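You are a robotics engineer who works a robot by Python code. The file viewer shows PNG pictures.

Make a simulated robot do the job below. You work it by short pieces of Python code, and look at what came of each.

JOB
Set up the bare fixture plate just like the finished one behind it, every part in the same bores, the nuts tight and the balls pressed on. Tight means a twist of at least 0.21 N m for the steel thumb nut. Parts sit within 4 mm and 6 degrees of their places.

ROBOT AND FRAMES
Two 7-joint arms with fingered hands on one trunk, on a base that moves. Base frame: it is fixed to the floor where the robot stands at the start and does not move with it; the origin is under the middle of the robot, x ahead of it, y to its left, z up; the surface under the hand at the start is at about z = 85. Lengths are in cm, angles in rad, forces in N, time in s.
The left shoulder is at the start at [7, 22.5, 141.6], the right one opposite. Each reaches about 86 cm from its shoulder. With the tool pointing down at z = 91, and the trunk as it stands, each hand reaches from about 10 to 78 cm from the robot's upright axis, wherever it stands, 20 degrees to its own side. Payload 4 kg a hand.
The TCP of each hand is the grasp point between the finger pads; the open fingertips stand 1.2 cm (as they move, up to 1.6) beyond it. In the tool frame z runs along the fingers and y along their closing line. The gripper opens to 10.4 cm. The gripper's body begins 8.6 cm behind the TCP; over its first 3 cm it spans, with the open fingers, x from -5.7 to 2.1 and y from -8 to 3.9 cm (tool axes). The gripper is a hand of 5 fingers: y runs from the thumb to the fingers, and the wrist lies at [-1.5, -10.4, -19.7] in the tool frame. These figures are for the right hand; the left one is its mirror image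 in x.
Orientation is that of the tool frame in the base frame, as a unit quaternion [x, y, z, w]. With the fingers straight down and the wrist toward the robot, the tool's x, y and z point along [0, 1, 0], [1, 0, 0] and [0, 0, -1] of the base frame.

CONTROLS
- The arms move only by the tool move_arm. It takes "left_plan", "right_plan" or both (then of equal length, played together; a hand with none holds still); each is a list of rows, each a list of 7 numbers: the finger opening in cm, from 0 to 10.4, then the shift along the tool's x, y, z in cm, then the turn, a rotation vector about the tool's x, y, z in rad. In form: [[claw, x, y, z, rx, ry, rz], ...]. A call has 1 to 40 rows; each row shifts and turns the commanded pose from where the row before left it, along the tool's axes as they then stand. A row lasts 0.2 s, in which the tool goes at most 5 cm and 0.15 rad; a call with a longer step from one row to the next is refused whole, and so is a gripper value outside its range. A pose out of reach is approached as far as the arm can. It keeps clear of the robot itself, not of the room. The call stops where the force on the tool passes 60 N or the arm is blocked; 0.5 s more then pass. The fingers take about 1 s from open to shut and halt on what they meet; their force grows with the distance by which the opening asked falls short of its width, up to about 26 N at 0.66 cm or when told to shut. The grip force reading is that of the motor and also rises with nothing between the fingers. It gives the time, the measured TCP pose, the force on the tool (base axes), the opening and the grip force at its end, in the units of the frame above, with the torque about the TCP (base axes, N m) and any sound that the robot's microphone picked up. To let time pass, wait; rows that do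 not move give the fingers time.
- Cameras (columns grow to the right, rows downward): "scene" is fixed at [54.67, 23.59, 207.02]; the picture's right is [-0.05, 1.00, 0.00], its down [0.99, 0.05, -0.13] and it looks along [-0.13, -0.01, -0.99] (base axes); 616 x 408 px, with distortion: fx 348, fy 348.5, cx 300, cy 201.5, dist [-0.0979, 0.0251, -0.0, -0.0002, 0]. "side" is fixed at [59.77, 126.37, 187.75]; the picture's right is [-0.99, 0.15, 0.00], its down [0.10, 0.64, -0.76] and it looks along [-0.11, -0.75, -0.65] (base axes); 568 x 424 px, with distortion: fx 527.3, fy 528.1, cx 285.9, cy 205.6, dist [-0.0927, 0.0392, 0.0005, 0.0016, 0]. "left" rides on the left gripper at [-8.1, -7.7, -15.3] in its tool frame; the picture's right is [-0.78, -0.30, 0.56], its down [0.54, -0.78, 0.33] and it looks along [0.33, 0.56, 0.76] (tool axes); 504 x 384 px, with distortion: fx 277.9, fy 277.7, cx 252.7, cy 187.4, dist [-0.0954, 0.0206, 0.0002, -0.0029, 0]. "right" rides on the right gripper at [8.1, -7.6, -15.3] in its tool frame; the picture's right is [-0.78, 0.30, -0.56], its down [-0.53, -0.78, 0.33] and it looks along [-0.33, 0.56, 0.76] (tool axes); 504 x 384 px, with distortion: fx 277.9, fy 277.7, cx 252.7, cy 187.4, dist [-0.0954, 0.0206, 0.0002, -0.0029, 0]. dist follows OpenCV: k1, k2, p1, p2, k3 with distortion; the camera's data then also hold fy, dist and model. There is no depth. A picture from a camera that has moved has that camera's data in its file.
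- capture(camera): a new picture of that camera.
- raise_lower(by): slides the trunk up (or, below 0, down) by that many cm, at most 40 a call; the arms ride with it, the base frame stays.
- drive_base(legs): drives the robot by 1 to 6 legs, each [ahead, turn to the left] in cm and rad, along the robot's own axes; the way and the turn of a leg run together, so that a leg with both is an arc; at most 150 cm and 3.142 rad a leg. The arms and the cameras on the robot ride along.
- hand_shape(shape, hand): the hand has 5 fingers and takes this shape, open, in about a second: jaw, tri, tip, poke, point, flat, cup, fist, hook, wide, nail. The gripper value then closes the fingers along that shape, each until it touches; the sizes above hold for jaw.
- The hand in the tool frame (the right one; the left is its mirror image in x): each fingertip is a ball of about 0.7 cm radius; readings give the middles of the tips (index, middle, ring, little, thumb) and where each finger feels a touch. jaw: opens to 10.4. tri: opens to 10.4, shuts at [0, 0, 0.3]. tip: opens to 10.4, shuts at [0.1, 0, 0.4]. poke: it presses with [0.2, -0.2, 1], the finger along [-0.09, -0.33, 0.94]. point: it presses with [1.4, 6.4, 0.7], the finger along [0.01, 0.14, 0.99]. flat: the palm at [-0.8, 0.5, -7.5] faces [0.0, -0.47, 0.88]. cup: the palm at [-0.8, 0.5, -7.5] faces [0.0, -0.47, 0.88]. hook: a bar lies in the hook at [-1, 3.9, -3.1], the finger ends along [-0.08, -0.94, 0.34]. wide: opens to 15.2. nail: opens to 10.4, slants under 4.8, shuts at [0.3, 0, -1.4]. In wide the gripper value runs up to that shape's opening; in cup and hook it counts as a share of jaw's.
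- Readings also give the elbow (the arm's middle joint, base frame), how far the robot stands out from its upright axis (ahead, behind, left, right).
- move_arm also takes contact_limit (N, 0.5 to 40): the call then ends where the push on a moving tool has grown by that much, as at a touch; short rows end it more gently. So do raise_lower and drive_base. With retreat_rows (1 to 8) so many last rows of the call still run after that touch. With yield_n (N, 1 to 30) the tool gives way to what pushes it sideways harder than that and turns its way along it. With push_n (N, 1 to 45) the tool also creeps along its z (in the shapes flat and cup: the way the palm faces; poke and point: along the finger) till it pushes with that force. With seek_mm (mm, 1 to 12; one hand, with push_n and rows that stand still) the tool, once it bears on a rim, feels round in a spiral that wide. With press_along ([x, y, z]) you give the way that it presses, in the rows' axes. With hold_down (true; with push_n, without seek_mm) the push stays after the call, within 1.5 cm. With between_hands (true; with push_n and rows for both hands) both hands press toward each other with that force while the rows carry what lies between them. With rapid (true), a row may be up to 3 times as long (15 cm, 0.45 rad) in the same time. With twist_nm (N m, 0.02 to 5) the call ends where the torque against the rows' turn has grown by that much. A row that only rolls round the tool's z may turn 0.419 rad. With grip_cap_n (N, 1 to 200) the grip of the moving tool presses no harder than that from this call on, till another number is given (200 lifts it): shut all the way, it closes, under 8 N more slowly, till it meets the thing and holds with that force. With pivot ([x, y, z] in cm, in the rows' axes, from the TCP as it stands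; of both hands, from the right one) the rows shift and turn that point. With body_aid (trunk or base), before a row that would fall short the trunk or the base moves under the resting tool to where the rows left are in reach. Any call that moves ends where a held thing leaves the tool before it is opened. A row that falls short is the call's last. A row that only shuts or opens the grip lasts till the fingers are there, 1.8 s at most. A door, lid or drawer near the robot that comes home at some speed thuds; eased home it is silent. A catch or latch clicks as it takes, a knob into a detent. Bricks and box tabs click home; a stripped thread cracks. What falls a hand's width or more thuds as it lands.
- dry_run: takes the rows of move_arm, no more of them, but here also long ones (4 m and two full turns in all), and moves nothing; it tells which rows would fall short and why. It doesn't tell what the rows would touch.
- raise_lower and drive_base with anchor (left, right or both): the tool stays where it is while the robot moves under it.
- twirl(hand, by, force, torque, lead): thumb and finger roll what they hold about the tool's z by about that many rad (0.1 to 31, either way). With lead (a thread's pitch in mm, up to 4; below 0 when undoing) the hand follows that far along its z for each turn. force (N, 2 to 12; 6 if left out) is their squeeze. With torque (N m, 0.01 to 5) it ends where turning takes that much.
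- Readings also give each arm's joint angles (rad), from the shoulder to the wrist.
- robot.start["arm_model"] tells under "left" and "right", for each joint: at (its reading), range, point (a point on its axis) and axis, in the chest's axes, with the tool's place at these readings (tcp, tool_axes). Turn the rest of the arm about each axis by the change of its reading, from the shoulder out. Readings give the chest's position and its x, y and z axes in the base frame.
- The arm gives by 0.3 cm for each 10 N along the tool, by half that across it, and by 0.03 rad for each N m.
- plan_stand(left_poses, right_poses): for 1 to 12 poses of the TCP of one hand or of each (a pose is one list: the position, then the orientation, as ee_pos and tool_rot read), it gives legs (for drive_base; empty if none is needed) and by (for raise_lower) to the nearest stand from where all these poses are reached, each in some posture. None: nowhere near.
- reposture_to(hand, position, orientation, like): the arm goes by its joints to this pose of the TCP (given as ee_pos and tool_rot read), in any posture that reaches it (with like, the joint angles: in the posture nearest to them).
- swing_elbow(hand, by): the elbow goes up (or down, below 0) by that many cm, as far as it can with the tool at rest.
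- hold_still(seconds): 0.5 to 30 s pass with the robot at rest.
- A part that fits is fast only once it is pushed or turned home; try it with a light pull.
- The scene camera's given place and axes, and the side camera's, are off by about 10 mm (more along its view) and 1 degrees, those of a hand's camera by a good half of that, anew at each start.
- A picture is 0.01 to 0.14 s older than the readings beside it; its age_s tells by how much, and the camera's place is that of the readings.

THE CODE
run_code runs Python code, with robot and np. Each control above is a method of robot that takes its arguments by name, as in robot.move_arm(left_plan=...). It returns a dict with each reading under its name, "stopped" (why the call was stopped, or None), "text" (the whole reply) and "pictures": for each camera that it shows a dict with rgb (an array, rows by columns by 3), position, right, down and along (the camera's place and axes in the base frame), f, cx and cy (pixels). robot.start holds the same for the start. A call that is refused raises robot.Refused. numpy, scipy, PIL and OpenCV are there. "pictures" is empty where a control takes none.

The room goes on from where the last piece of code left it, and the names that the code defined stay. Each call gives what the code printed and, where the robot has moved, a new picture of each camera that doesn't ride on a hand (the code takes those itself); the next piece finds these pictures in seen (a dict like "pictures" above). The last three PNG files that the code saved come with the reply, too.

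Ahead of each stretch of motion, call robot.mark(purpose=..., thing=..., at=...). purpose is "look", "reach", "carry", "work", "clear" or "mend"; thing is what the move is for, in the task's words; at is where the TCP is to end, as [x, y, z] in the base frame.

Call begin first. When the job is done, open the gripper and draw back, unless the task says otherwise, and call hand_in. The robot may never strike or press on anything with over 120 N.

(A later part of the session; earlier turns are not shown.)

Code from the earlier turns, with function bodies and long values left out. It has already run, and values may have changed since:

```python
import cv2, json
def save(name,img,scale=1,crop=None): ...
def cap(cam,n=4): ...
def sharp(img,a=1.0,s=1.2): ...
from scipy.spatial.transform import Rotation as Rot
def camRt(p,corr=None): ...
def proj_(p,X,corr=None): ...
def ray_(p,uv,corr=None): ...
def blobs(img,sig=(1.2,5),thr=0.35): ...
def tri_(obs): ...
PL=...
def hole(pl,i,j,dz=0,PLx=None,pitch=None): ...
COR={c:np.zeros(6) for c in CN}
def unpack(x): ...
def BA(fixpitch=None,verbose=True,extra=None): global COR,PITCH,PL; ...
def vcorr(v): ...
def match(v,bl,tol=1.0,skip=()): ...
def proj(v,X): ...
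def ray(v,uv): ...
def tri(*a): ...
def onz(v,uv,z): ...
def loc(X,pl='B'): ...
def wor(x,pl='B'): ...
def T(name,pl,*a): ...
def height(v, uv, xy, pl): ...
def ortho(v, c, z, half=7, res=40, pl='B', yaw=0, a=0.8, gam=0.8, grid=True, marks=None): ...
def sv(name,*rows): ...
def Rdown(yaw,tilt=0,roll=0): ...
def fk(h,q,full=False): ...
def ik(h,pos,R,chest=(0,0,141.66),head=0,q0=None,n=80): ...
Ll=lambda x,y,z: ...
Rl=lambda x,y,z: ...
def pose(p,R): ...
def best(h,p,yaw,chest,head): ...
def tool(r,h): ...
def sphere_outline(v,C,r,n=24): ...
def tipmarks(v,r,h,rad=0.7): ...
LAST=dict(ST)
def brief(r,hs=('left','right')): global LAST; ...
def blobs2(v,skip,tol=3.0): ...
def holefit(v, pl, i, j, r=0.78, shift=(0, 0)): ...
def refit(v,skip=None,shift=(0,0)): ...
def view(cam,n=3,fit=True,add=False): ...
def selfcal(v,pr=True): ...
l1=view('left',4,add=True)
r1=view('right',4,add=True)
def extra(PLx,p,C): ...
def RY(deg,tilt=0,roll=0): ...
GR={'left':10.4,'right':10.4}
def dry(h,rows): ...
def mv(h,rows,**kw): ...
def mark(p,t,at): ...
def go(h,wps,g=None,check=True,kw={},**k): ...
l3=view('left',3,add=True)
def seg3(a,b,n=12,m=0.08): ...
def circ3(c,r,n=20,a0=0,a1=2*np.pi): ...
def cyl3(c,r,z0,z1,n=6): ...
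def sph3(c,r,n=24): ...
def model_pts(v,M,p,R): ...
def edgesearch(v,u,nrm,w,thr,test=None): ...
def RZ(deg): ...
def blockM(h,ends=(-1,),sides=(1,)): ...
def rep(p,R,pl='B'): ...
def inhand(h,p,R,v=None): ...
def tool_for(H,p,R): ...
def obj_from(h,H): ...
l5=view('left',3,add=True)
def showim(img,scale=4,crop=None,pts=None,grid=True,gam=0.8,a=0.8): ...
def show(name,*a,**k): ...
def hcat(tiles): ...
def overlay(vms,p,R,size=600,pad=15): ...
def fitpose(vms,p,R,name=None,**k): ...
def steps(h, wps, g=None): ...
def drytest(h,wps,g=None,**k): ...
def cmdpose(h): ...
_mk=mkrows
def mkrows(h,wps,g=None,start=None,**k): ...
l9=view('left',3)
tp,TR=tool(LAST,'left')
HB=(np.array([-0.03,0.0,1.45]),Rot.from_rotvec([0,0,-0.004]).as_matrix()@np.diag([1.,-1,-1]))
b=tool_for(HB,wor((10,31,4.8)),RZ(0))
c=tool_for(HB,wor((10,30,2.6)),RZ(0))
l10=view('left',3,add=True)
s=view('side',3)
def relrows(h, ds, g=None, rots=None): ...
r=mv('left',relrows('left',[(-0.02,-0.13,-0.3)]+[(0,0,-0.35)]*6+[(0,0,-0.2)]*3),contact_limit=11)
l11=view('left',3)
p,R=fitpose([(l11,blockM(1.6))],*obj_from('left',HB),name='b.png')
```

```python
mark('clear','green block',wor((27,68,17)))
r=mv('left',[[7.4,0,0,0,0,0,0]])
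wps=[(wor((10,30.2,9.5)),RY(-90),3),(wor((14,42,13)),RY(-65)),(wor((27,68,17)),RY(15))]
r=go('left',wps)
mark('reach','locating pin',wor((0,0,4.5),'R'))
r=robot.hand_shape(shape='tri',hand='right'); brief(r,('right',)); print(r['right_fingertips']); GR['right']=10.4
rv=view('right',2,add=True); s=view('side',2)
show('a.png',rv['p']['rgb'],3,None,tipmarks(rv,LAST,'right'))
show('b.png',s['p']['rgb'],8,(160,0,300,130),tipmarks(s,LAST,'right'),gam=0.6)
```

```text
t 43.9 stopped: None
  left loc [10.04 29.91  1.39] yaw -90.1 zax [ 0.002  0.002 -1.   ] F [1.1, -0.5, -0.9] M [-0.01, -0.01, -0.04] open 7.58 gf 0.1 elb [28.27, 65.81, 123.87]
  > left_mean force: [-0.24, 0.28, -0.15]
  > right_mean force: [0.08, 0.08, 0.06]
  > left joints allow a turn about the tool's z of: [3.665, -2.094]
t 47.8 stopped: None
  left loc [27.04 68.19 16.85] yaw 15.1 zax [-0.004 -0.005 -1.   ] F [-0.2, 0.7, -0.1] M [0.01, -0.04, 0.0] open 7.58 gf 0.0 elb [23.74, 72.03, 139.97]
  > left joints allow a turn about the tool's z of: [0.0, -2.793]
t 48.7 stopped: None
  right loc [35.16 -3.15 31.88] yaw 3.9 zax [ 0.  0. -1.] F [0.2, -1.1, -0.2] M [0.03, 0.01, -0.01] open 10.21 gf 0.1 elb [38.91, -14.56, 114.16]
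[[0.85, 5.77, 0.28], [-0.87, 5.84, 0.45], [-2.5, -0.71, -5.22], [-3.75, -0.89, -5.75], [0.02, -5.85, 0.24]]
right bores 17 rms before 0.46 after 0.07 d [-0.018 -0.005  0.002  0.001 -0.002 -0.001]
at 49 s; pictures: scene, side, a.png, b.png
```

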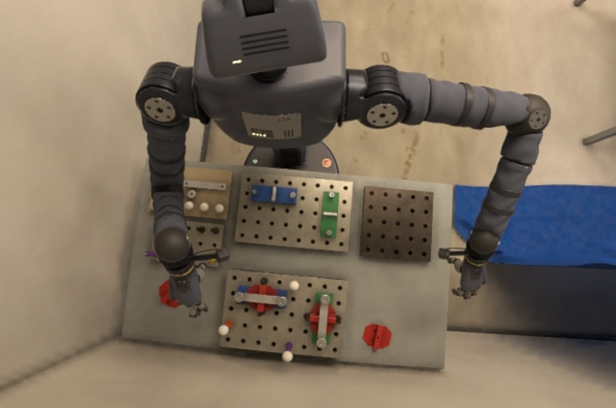

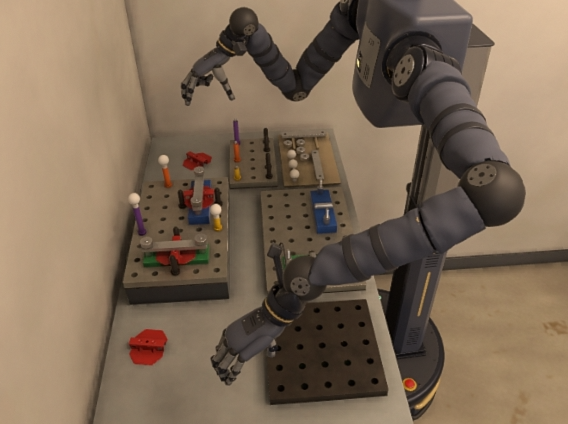

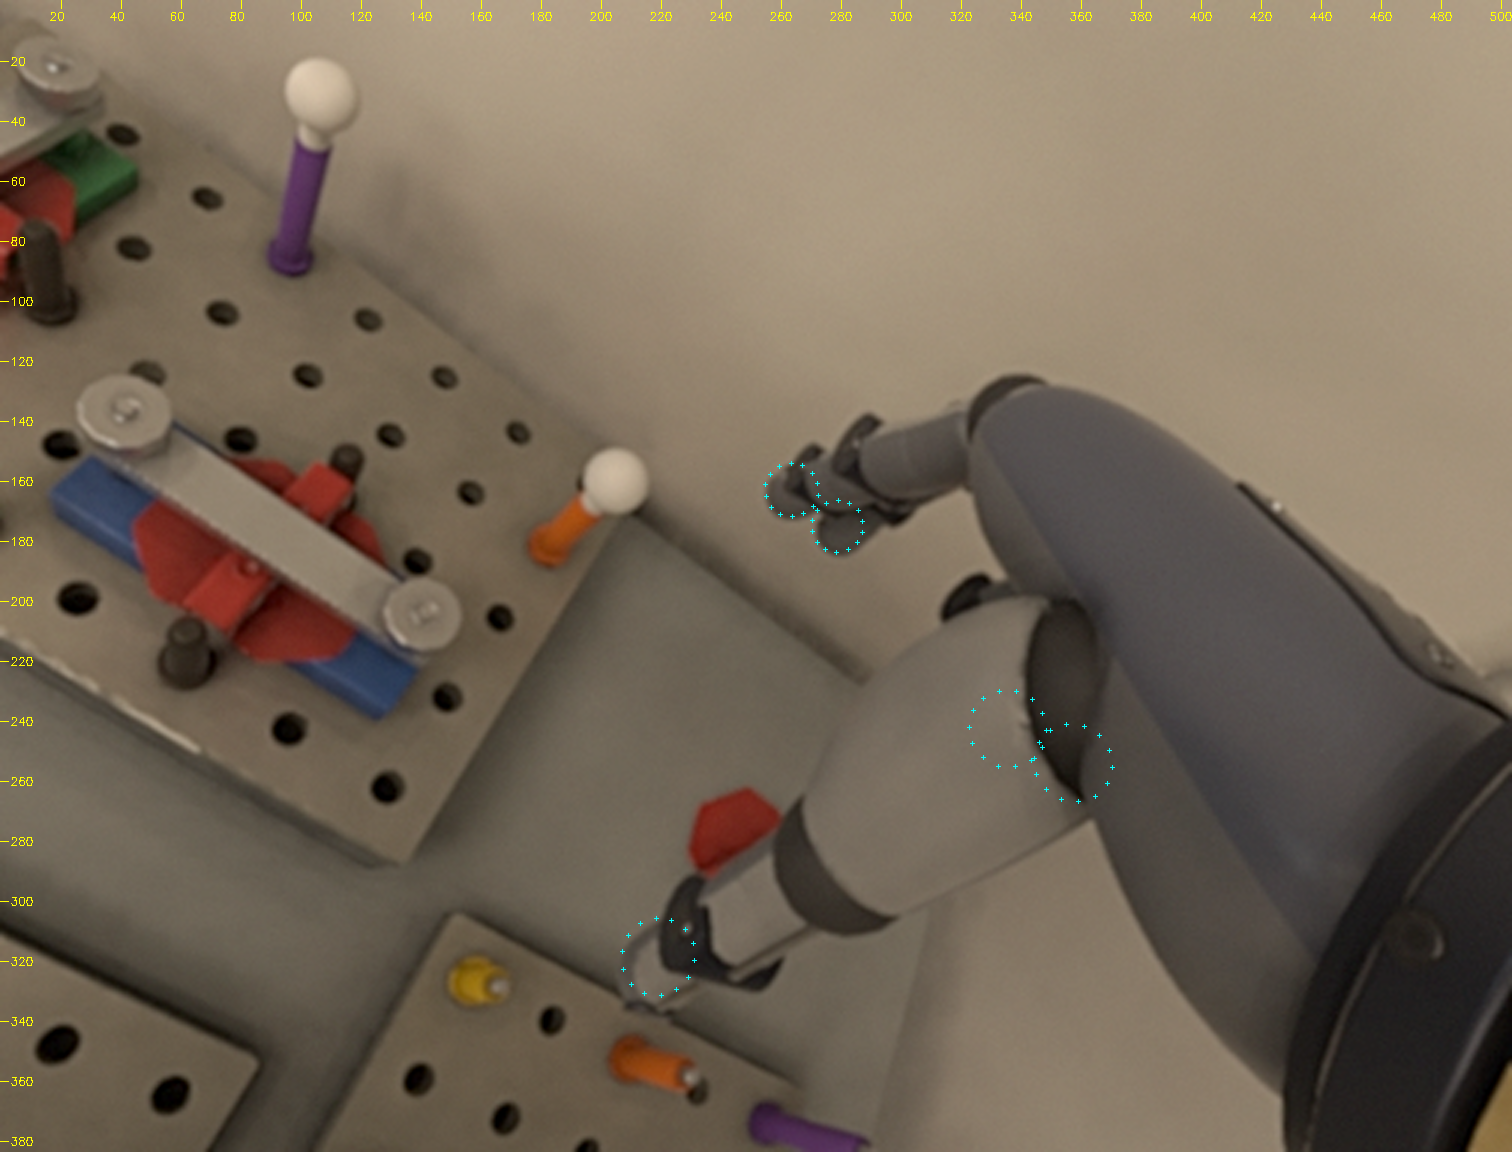

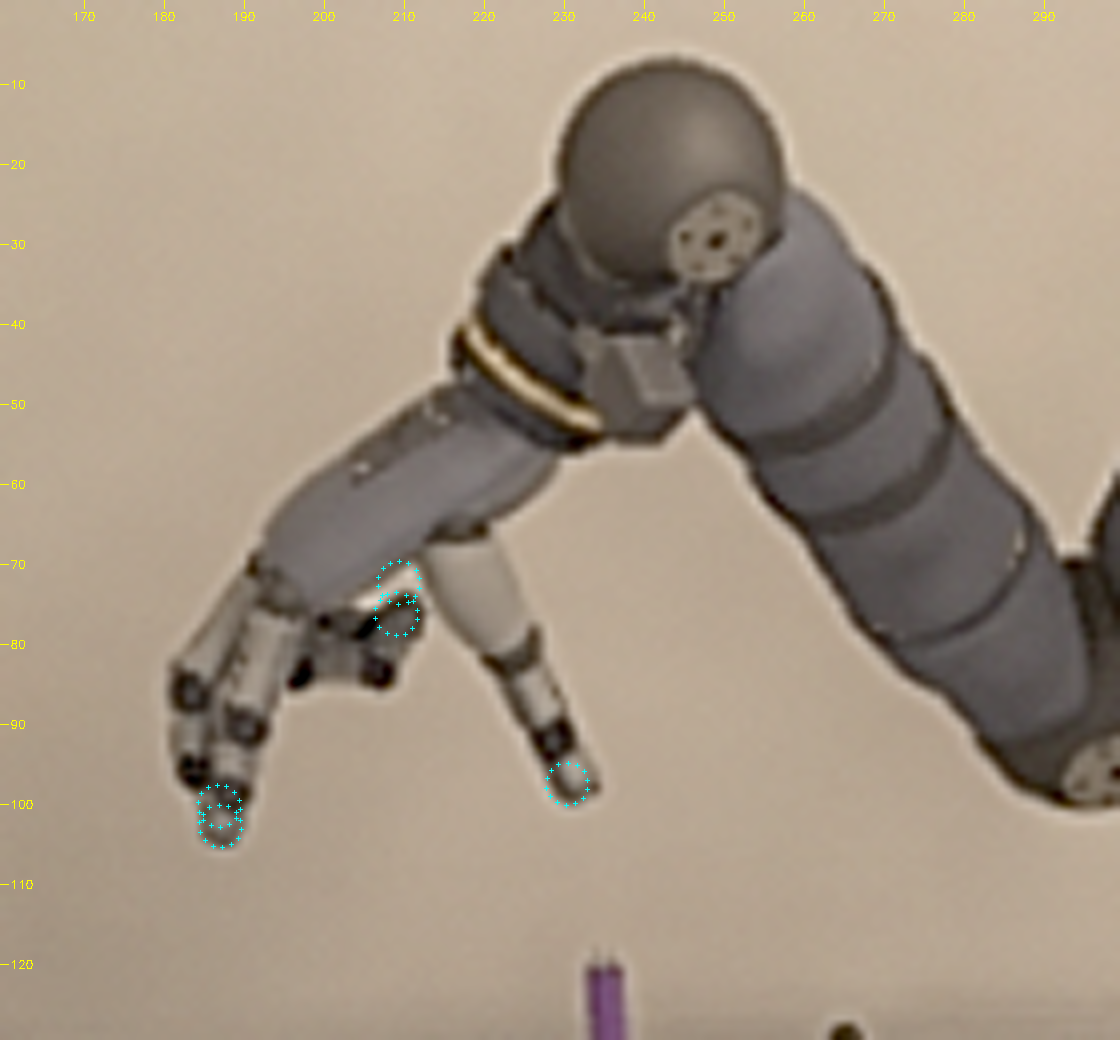

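```python
r=go('right',[(wor((0,0,13),'R'),RY(15)),(wor((0,0,8),'R'),RY(15),2.5)],3.6)
print(r['right_fingertips'],r['right_joint angles'])
r2=view('right',3,add=True)
BA(5.0,extra=extra)
print(loc(tool(LAST,'right')[0],'R'))
show('a.png',r2['p']['rgb'],3,None,[o[3:] for o in r2['obs']]+list(tipmarks(r2,LAST,'right')))
```

```text
t 51.7 stopped: None
  right loc [ 19.54 -29.35   7.98] yaw 15.0 zax [-0.002  0.004 -1.   ] F [-0.2, 0.6, 0.6] M [-0.01, 0.0, 0.0] open 3.57 gf 0.1 elb [7.74, -21.97, 116.97]
  > right joints allow a turn about the tool's z of: [1.047, -3.316]
[[0.77, 2.34, 0.35], [-0.91, 2.55, 0.45], [-2.51, -0.73, -5.48], [-3.58, -0.85, -6.16], [0.03, -2.44, 0.25]] [-0.604, 0.464, 0.52, 1.962, 0.955, -0.99, -0.527]
right bores 8 rms before 0.91 after 0.08 d [-0.048 -0.064  0.025  0.002  0.    -0.002]
B [29.663  3.945 87.18  -0.056] [0.043 0.042 0.089 0.001]
F [64.12   2.012 93.182 -0.056] [0.046 0.031 0.089 0.001]
L [33.155 48.344 87.185 -0.056] [0.033 0.041 0.089 0.001]
R [ 47.471 -26.603  87.187  -0.056] [0.072 0.038 0.09  0.001]
pitch 5.000002998985798 9.999775727712497e-05
scene [ 0.397 -0.807 -2.717  0.007 -0.001  0.018]
side [-0.532  0.394  0.191  0.009 -0.018 -0.005]
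left [-0.235  0.853  0.992  0.009  0.007  0.001]
right [ 0.182  0.453 -0.156  0.002 -0.005  0.003]
[('scene', 71, 0.07), ('side', 67, 0.08), ('left', 31, 0.07), ('right', 15, 0.11), ('left', 12, 0.11), ('right', 17, 0.07), ('left', 33, 0.07), ('left', 14, 0.09), ('left', 14, 0.14), ('left', 9, 0.08), ('left', 13, 0.08), ('left', 20, 0.11), ('right', 17, 0.07), ('right', 8, 0.08)]
[0.069 0.177 7.953]
at 52 s; pictures: scene, side, a.png
```

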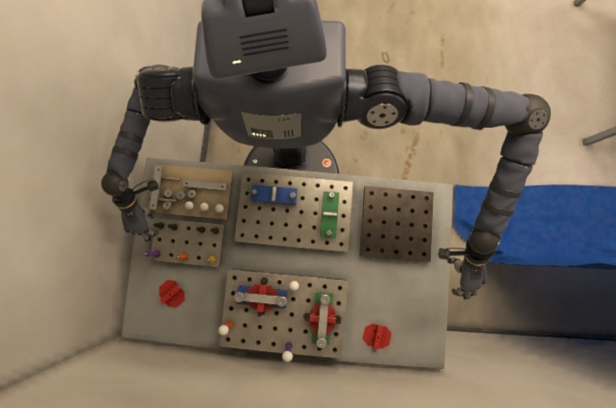

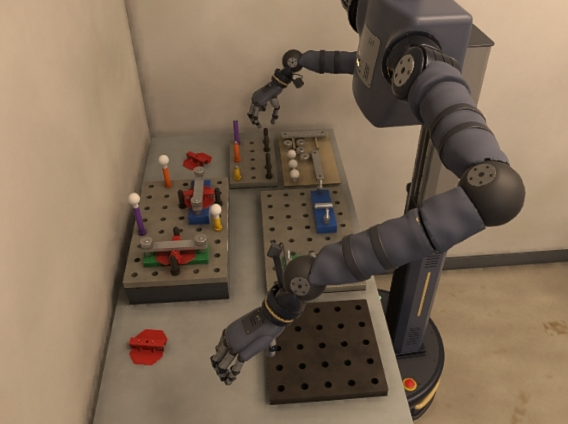

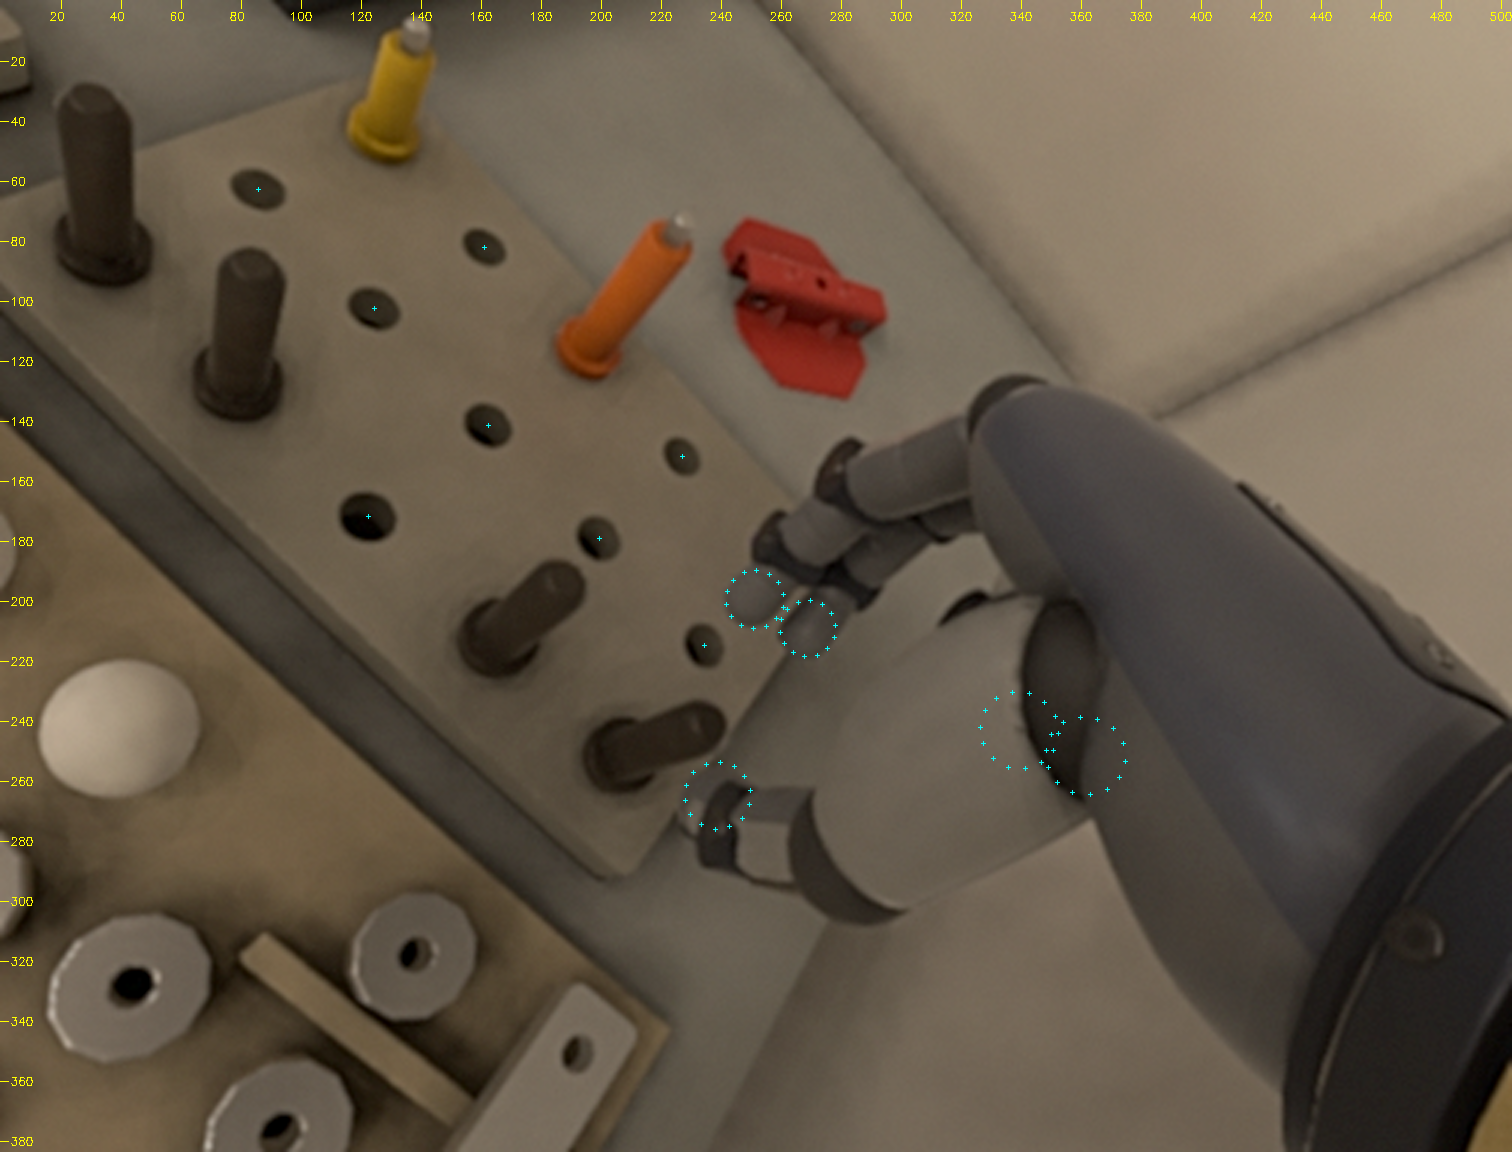

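```python
def elev(v,c,z0,z1,hw=2.5,res=60,R=None,gam=0.65):
    # upright section through the axis at world point c, facing the camera
    C=camRt(v['p'],vcorr(v))[1]; up=np.array([0,0,1.]) if R is None else R[:,2]
    d=c-C; d=d-up*(d@up); d/=np.linalg.norm(d); n=np.cross(d,up)
    zs=z1-(np.arange(int((z1-z0)*res))+.5)/res; ws=(np.arange(int(2*hw*res))+.5)/res-hw
    X=c+zs[:,None,None]*up+ws[None,:,None]*n
    uv=proj(v,X.reshape(-1,3)).reshape(len(zs),len(ws),2).astype(np.float32)
    im=cv2.remap(sharp(v['p']['rgb'],0.8),uv[...,0],uv[...,1],cv2.INTER_CUBIC); im=np.ascontiguousarray((255*(im/255.)**gam).astype(np.uint8))
    for z in np.arange(np.ceil(z0*2)/2,z1,0.5):
        rr=int((z1-z)*res)
        if z%1==0: cv2.putText(im,'%d'%z,(2,rr+4),0,0.4,(255,255,0),1)
        for w in np.arange(-np.floor(hw*2)/2,hw,0.5): cv2.circle(im,(int((w+hw)*res),rr),1,(255,0,255) if w==0 else (0,255,255),-1)
    return im
def pinM(): return cyl3((0,0),0.7,1.6,4.3,10)+circ3((0,0,0.5),1.05,20)
sv('a.png',hcat([elev(r2,wor(c,'R'),-2,11,2,70) for c in [(0,20,0),(0,15,0),(0,0,0),(10,20,0),(10,10,0)]]))
sv('b.png',hcat([elev(l5,wor((11.41,-8.98,0)),-3,5,2.5,70),elev(l3,wor((0,20,0),'F'),-1,9,2.5,70),elev(l1,wor((20,20,0),'F'),-1,15,2.5,60),elev(r1,wor((20,20,0),'F'),-1,15,2.5,60)]))
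```

```text
at 52 s; pictures: a.png, b.png
```

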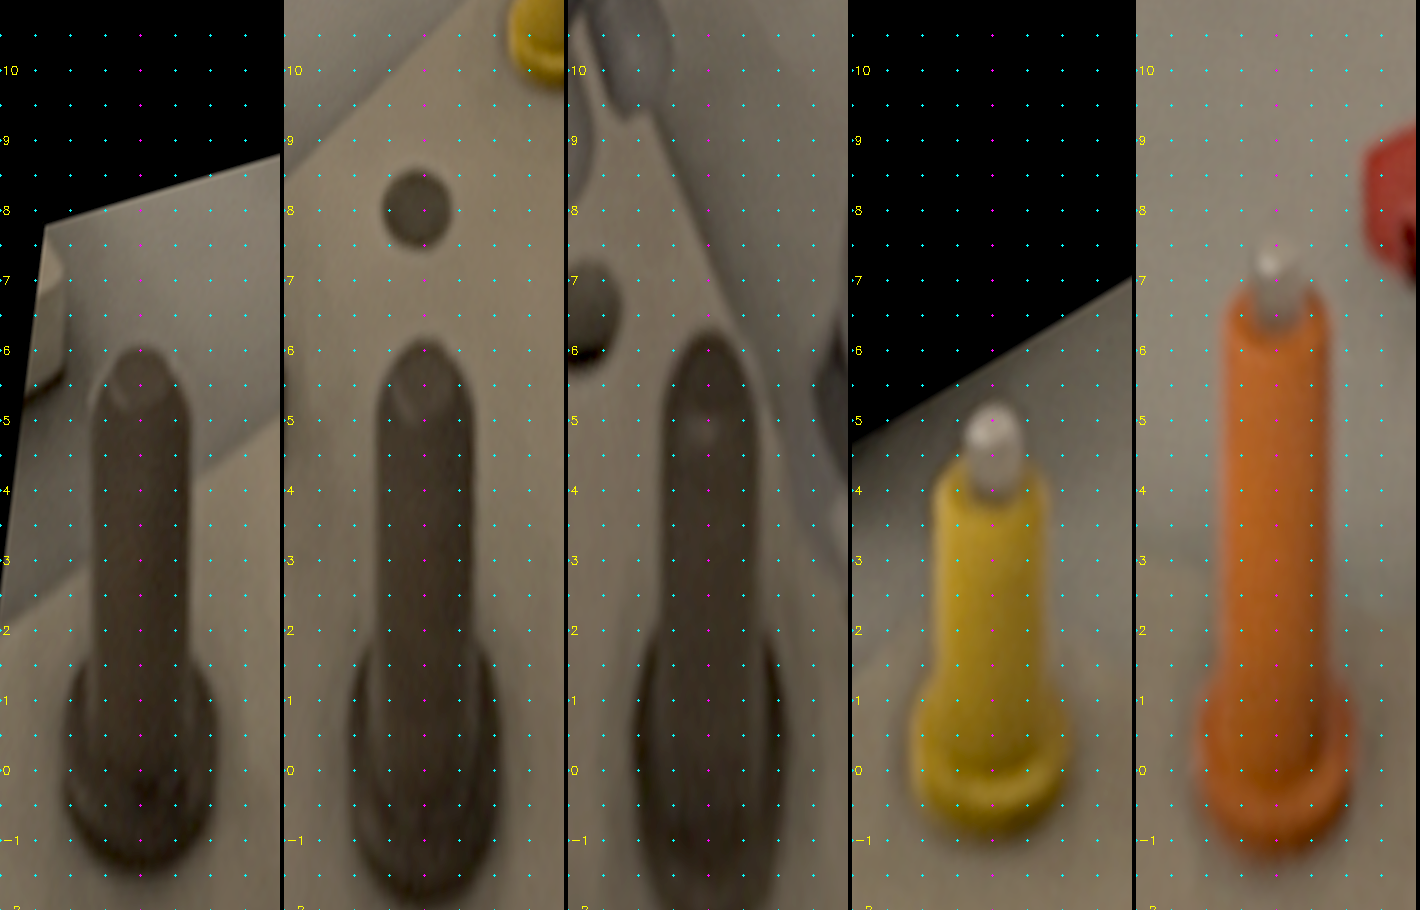

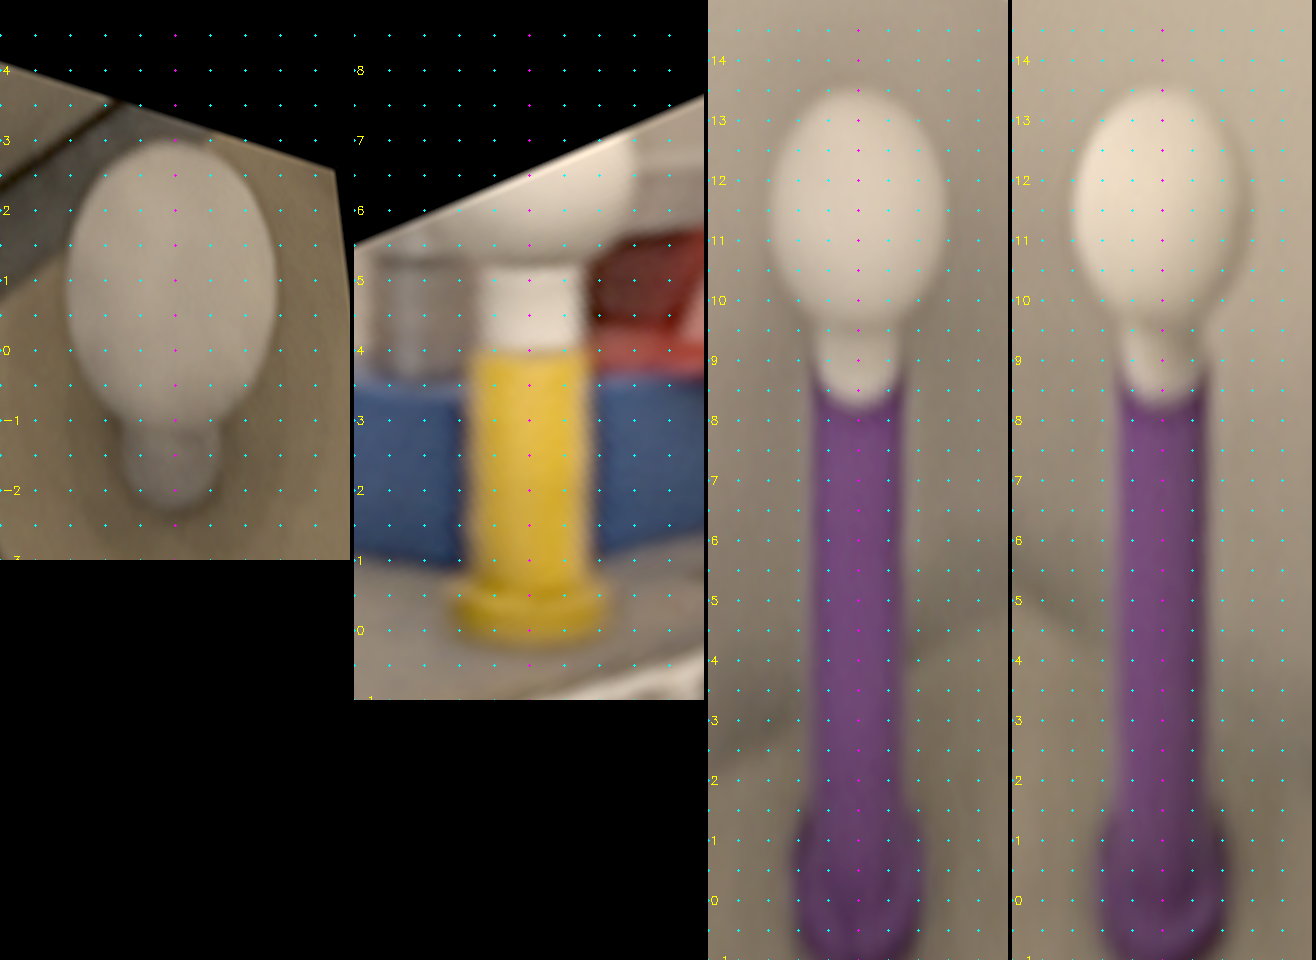

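```python
def pinM(shank=False):
    M=cyl3((0,0),0.7,1.4,3.0,8)+circ3((0,0,0.5),1.1,20)+circ3((0,0,0),1.1,20)
    return M
def truetool(v):
    # tool pose as corrected by the bores seen in this view
    h=v['cam']; tp,TR=tool(v['r'],h); R0,t0=camRt(v['p'],COR[h]); R1,t1=camRt(v['p'],vcorr(v)); Q=R1@R0.T
    return t1+Q@(tp-t0),Q@TR
def at(c,yaw,off=(0,0,0),pl='B'):
    R=RY(yaw); return wor(c,pl)-R@np.array(off,float),R
OFFP=(-0.03,0.15,0)
a=at((0,0,4.4),15,OFFP,'R')
r=go('right',[(a[0],a[1],1.5)],blend=1)
print(loc(tool(LAST,'right')[0],'R'),loc(a[0],'R'))
r=mv('right',[[0,0,0,0,0,0,0]],grip_cap_n=12)
print(r['right_fingertips'])
mark('carry','locating pin',wor((10,35,4.4)))
r=mv('right',[[0,0,0,-d,0,0,0] for d in (0.3,0.6,0.9,1.0,0.8,0.4)],contact_limit=12)
print(r['right_fingertips'])
r3=view('right',3,add=True); s=view('side',3)
tp,TR=truetool(r3)
c=wor((0,0,4.0),'R')
sv('a.png',hcat([showim(r3['p']['rgb'],6,(170,170,320,320),gam=0.6),elev(r3,c,-4,7,2,80),elev(s,c,-4,7,2,80)]))
```

```text
t 52.7 stopped: None
  right loc [ 19.19 -29.5    4.46] yaw 15.0 zax [-0.002  0.004 -1.   ] F [0.1, -0.9, -0.5] M [0.0, 0.01, -0.04] open 3.57 gf 0.2 elb [7.71, -20.77, 115.67]
  > right joints allow a turn about the tool's z of: [0.873, -3.316]
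[-0.311 -0.004  4.453] [-0.153 -0.01   4.4  ]
t 54.4 stopped: None
  right loc [ 19.22 -29.53   4.48] yaw 15.0 zax [-0.002  0.001 -1.   ] F [0.0, 0.3, -0.3] M [-0.01, -0.05, -0.01] open 0.83 gf 8.0 elb [7.71, -20.77, 115.67]
  > left_mean force: [-0.03, 0.03, 0.18]
  > right_mean force: [0.22, 0.1, 0.21]
  > right_touch: [[0.39, 0.36, 0.45], [-0.72, 0.6, 0.44], -, -, [0.02, -0.73, 0.13]]
  > right joints allow a turn about the tool's z of: [0.873, -3.316]
[[0.88, 0.63, 0.3], [-1.0, 1.04, 0.44], [-2.53, -0.66, -5.75], [-3.68, -0.83, -6.25], [0.08, -1.29, 0.17]]
t 56.6 stopped: None
  right loc [ 19.34 -29.4    8.47] yaw 15.0 zax [-0.002  0.001 -1.   ] F [-0.7, 0.4, -0.9] M [0.03, 0.01, 0.0] open 0.54 gf 11.6 elb [7.71, -21.83, 116.66]
  > right_touch: [[0.53, 0.27, 0.38], [-0.58, 0.58, 0.32], -, -, [0.06, -0.75, 0.2]]
  > right joints allow a turn about the tool's z of: [1.047, -3.316]
[[0.92, 0.54, 0.42], [-1.0, 1.04, 0.44], [-2.6, -0.5, -6.56], [-3.71, -0.53, -7.06], [0.07, -1.21, 0.19]]
right bores 7 rms before 1.01 after 0.08 d [-0.07   0.031 -0.007 -0.002 -0.002 -0.   ]
at 57 s; pictures: scene, side, a.png
```

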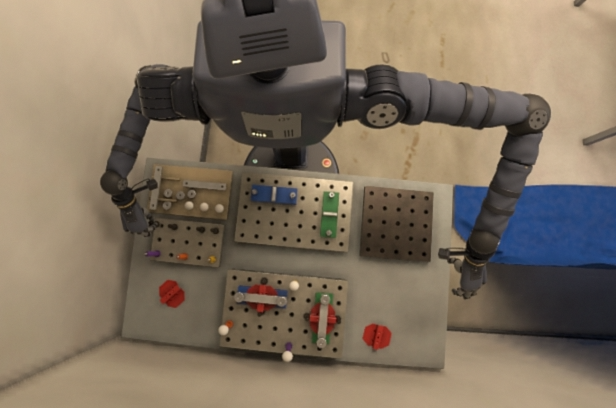

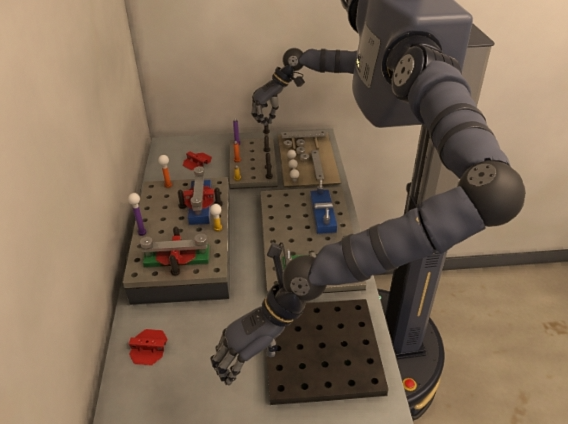

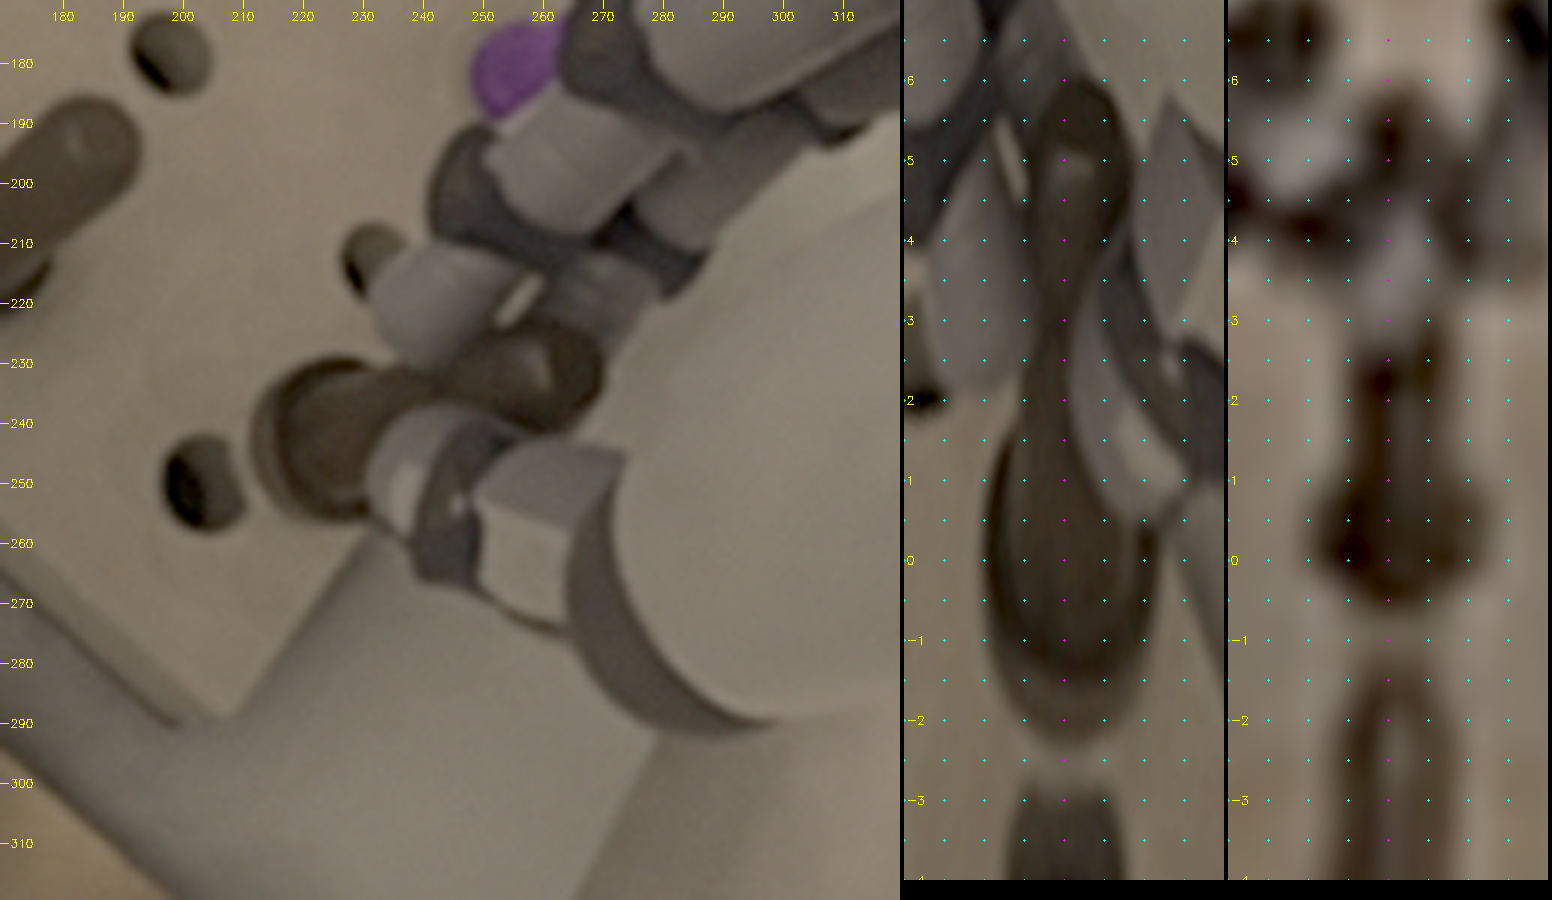

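```python
def pinM(): return cyl3((0,0),0.7,1.2,2.6,5)+cyl3((0,0),0.7,4.0,4.9,4)+circ3((0,0,0.5),1.1,24)+circ3((0,0,0),1.1,24)+circ3((0,0,5.5),0.45,12)
def visible_only(v,M,p,R):
    # keep of lower circles only the half that faces the camera, of top circles the far half
    C=camRt(v['p'],vcorr(v))[1]; d=R.T@(C-p); out=[]
    for k,a,b in M:
        if k=='l' and abs(b[2])<1e-6:
            f=(a[:2]@d[:2])/(np.linalg.norm(a[:2])*np.linalg.norm(d[:2])+1e-9)
            if a[2]<0.01 and f<0.1: continue
            if 0.01<a[2]<1 and f<-0.6: continue
            if a[2]>3 and f>0.2: continue
        out.append((k,a,b))
    return out
def fitrod(views,M,p,R,name=None,sz=0.04):
    vms=[(v,visible_only(v,M,p,R)) for v in views]
    return fitpose(vms,p,R,sig=(.2,.2,sz,.05,.05,1e-3),ws=(3,2,1.5),thr=3,name=name)
p,R=fitrod([r3,s],pinM(),wor((0.1,0,4.0),'R'),RZ(0),'b.png'); rep(p,R,'R')
def inhandv(v,p,R):
    tp,TR=truetool(v); return TR.T@(p-tp),TR.T@R
HP=inhandv(r3,p,R); print(HP)
c=at((10,35,7.4),65,(0,-0.05,0))
r=go('right',[(wor((18.5,-27,13.5)),RY(18),3),(wor((11,30,13)),RY(62)),(c[0]+[0,0,4.5],c[1]),(c[0],c[1],2.0)])
r4=view('right',3,add=True); s=view('side',3); s2=view('scene',3)
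def objv(v,H):
    tp,TR=truetool(v); return tp+TR@H[0],TR@H[1]
p,R=fitrod([r4],pinM(),*objv(r4,HP),'b.png'); rep(p,R)
sv('a.png',hcat([showim(r4['p']['rgb'],5,(140,150,320,330),gam=0.6),elev(r4,p,-4,7,2,80),elev(s,p,-4,7,2,80),elev(s2,p,-4,7,2,80)]))
```

```text
fit [-0.236 -0.012  0.035 -0.016  0.009 -0.   ] sd [0.031 0.022 0.057 0.01  0.014 0.001] n [43, 52] med res px 0.27
obj loc [-0.14 -0.01  4.04] yaw -0.00 up [0.009 0.016 1.   ]
(array([-0.169,  0.09 ,  4.361]), array([[-0.259,  0.966,  0.016],
       [ 0.966,  0.258,  0.009],
       [ 0.005,  0.018, -1.   ]]))
t 61.5 stopped: None
  right loc [10.08 35.17  7.42] yaw 65.0 zax [ 0.002 -0.    -1.   ] F [0.9, 0.2, -1.0] M [-0.02, 0.0, 0.01] open 0.57 gf 12.3 elb [34.42, -2.31, 110.73]
  > right_touch: [[0.44, 0.32, 0.37], [-0.74, 0.7, 0.41], -, -, [-0.01, -0.71, 0.21]]
  > right joints allow a turn about the tool's z of: [0.349, -1.396]
right bores 18 rms before 0.70 after 0.07 d [ 0.024 -0.048  0.058 -0.     0.002 -0.   ]
fit [-0.033  0.036  0.     0.032  0.    -0.   ] sd [0.027 0.019 0.039 0.007 0.008 0.001] n [44] med res px 0.32
obj loc [10.31 35.23  3.06] yaw 49.97 up [ 0.011 -0.005  1.   ]
at 61 s; pictures: scene, side, b.png, a.png
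```

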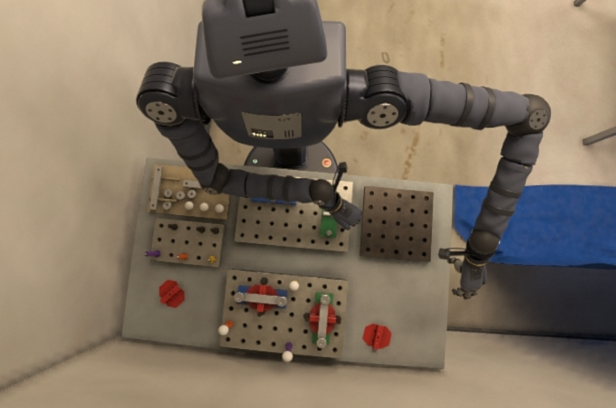

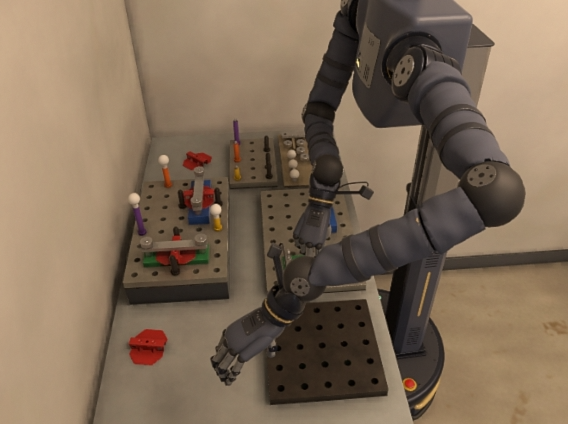

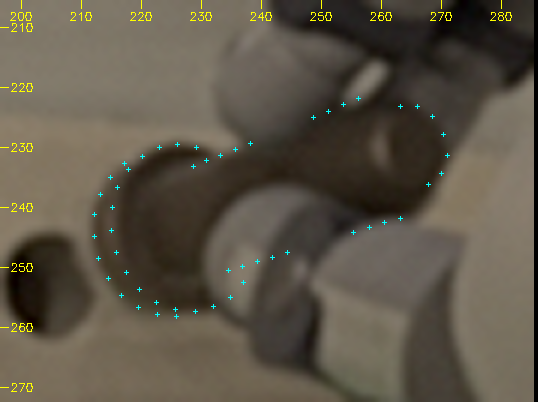

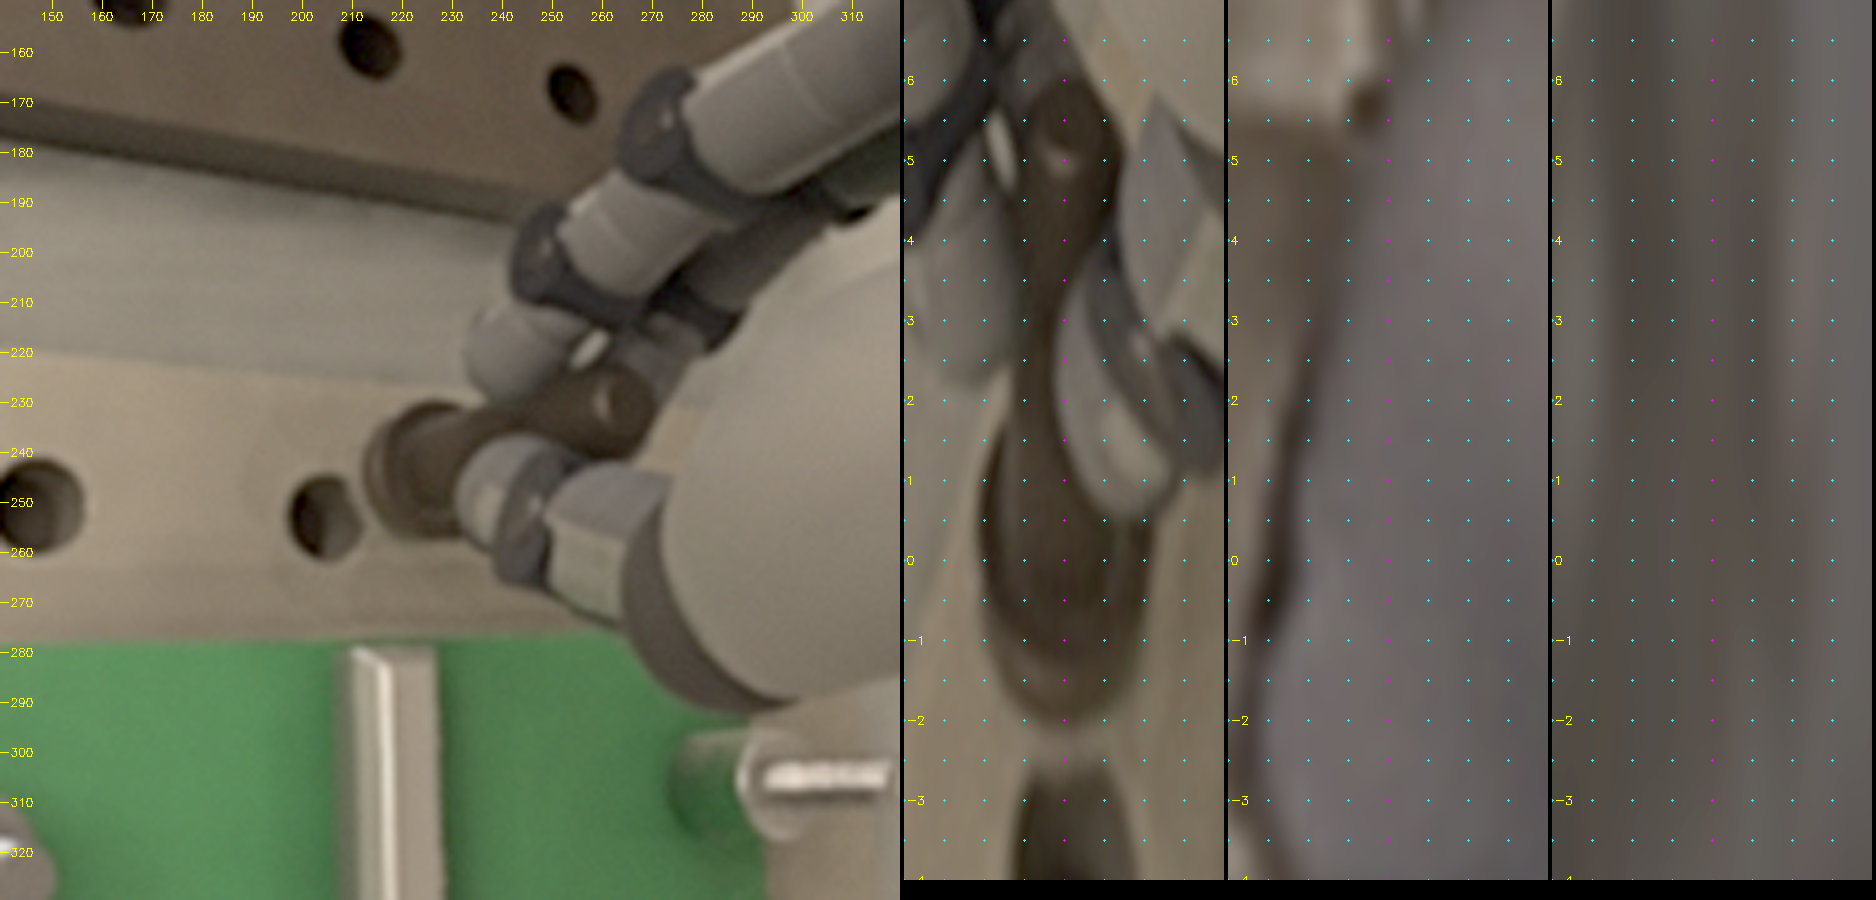

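```python
def insert(h,p,R,xy,zend,lim=6,L=1.5,extra=0.3,z1=None):
    l=loc(p); tipoff=(RZ(0).T@R)[:,2]*(-L*0.5); e=np.array(xy)-(l+tipoff)[:2]
    dz=l[2]-zend+extra; n=int(np.ceil((dz-0.6)/0.4))
    ds=[(e[0]*0.7,e[1]*0.7,-0.25),(e[0]*0.3,e[1]*0.3,-0.35)]+[(0,0,-(dz-0.6)/n)]*n
    print('shift',e)
    return mv(h,relrows(h,ds),contact_limit=lim)
HP=inhandv(r4,p,R); print(HP[0])
r=insert('right',p,R,(10,35),0)
r5=view('right',3)
p,R=fitrod([r5],pinM(),*objv(r5,HP),'b.png',sz=0.15); rep(p,R)
```

```text
[-0.125  0.068  4.362]
shift [-0.299 -0.237]
t 63.6 stopped: None
  right loc [ 9.77 34.82  4.28] yaw 64.9 zax [ 0.003  0.003 -1.   ] F [1.2, 1.5, 2.9] M [-0.01, -0.02, -0.01] open 0.73 gf 11.5 elb [36.56, -2.78, 111.59]
  > right_touch: [[0.34, 0.32, 0.25], [-0.68, 0.72, 0.49], -, -, [-0.06, -0.72, 0.21]]
  > right joints allow a turn about the tool's z of: [0.349, -1.396]
right bores 15 rms before 0.91 after 0.08 d [-0.012 -0.086  0.063  0.001  0.001  0.002]
fit [-0.141  0.033  0.34  -0.016  0.001  0.   ] sd [0.089 0.051 0.205 0.01  0.014 0.001] n [45] med res px 0.19
obj loc [ 9.82 34.89  0.24] yaw 49.83 up [ 0.    -0.001  1.   ]
at 64 s; pictures: scene, side, b.png
```

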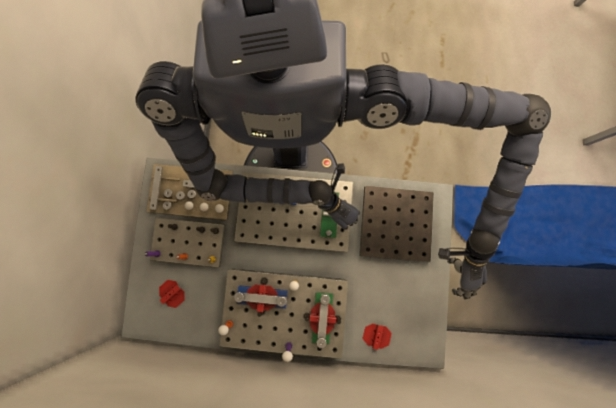

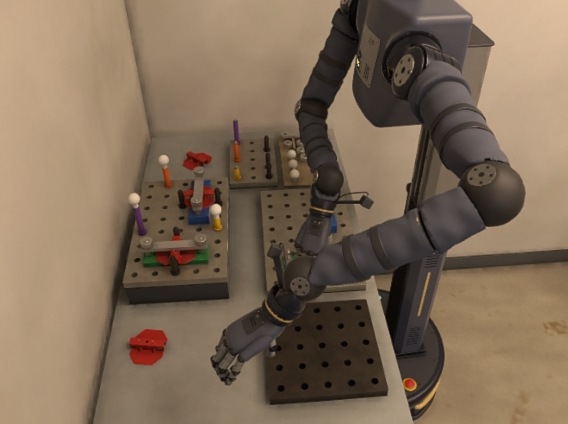

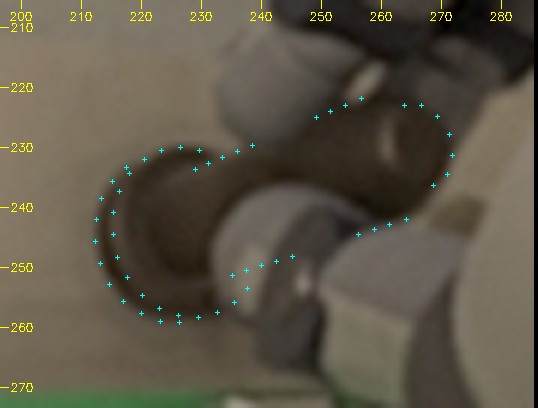

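```python
OFFP=(-0.08,0.05,0)
def release(h,g,thing):
    mark('clear',thing,tool(LAST,h)[0]+[0,0,6]); return mv(h,[[g,0,0,0,0,0,0]])
def fetch_rod(src,yaw,zg,thing,via=(),zup=10.5,zin=None,cap=12,op=3.4):
    a=at((src[0],src[1],zg),yaw,OFFP,'R'); mark('reach',thing,a[0])
    tp,TR=tool(LAST,'right'); up=tp.copy(); up[2]=PL['B'][2]+zup; zin=zin or zup
    r=go('right',[(up,TR,3),*via,(a[0]+[0,0,zin-zg],a[1]),(a[0]+[0,0,2],a[1],2.5),(a[0],a[1],1.5)],op)
    print('err',(tool(LAST,'right')[0]-a[0]))
def grip(h,cap,rows=1):
    r=mv(h,[[0,0,0,0,0,0,0]]*rows,grip_cap_n=cap); print(r[h+'_fingertips']); return r
release('right',3.2,'locating pin')
fetch_rod((0,5),15,4.4,'locating pin')
r6=view('right',2,add=True); s=view('side',2); s2=view('scene',2)
show('a.png',r6['p']['rgb'],5,(150,150,330,330),gam=0.6)
show('b.png',s2['p']['rgb'],8,(230,165,360,260))
```

```text
t 65.3 stopped: None
  right loc [ 9.71 34.84  4.23] yaw 64.9 zax [ 0.     0.002 -1.   ] F [-0.6, 0.3, -0.8] M [0.01, -0.03, -0.02] open 3.18 gf 0.0 elb [36.39, -2.83, 111.91]
  > left_mean force: [-0.03, -0.04, -0.01]
  > right_mean force: [0.52, 0.17, 0.63]
  > right joints allow a turn about the tool's z of: [0.349, -1.396]
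t 68.7 stopped: stopped in row 15 (right hand): the arm was blocked (forearm on something outside); the commanded pose is now the measured one
  right loc [16.35 -4.48 10.52] yaw 32.0 zax [ 0.003  0.012 -1.   ] F [0.3, 0.1, 0.1] M [0.0, -0.02, 0.01] open 3.27 gf 0.0 elb [26.95, -35.45, 127.35]
  > right joints allow a turn about the tool's z of: [1.92, -4.887]
  > the right forearm leant on something, up to 41 N
  > stops so far: 1
  > stopped in row 15 (right hand): the arm was blocked (forearm on something outside); the commanded pose is now the measured one
err [-1.957 20.093  6.113]
right bores 17 rms before 0.88 after 0.07 d [-0.116 -0.087  0.051  0.     0.    -0.   ]
at 69 s; pictures: scene, side, a.png, b.png
```

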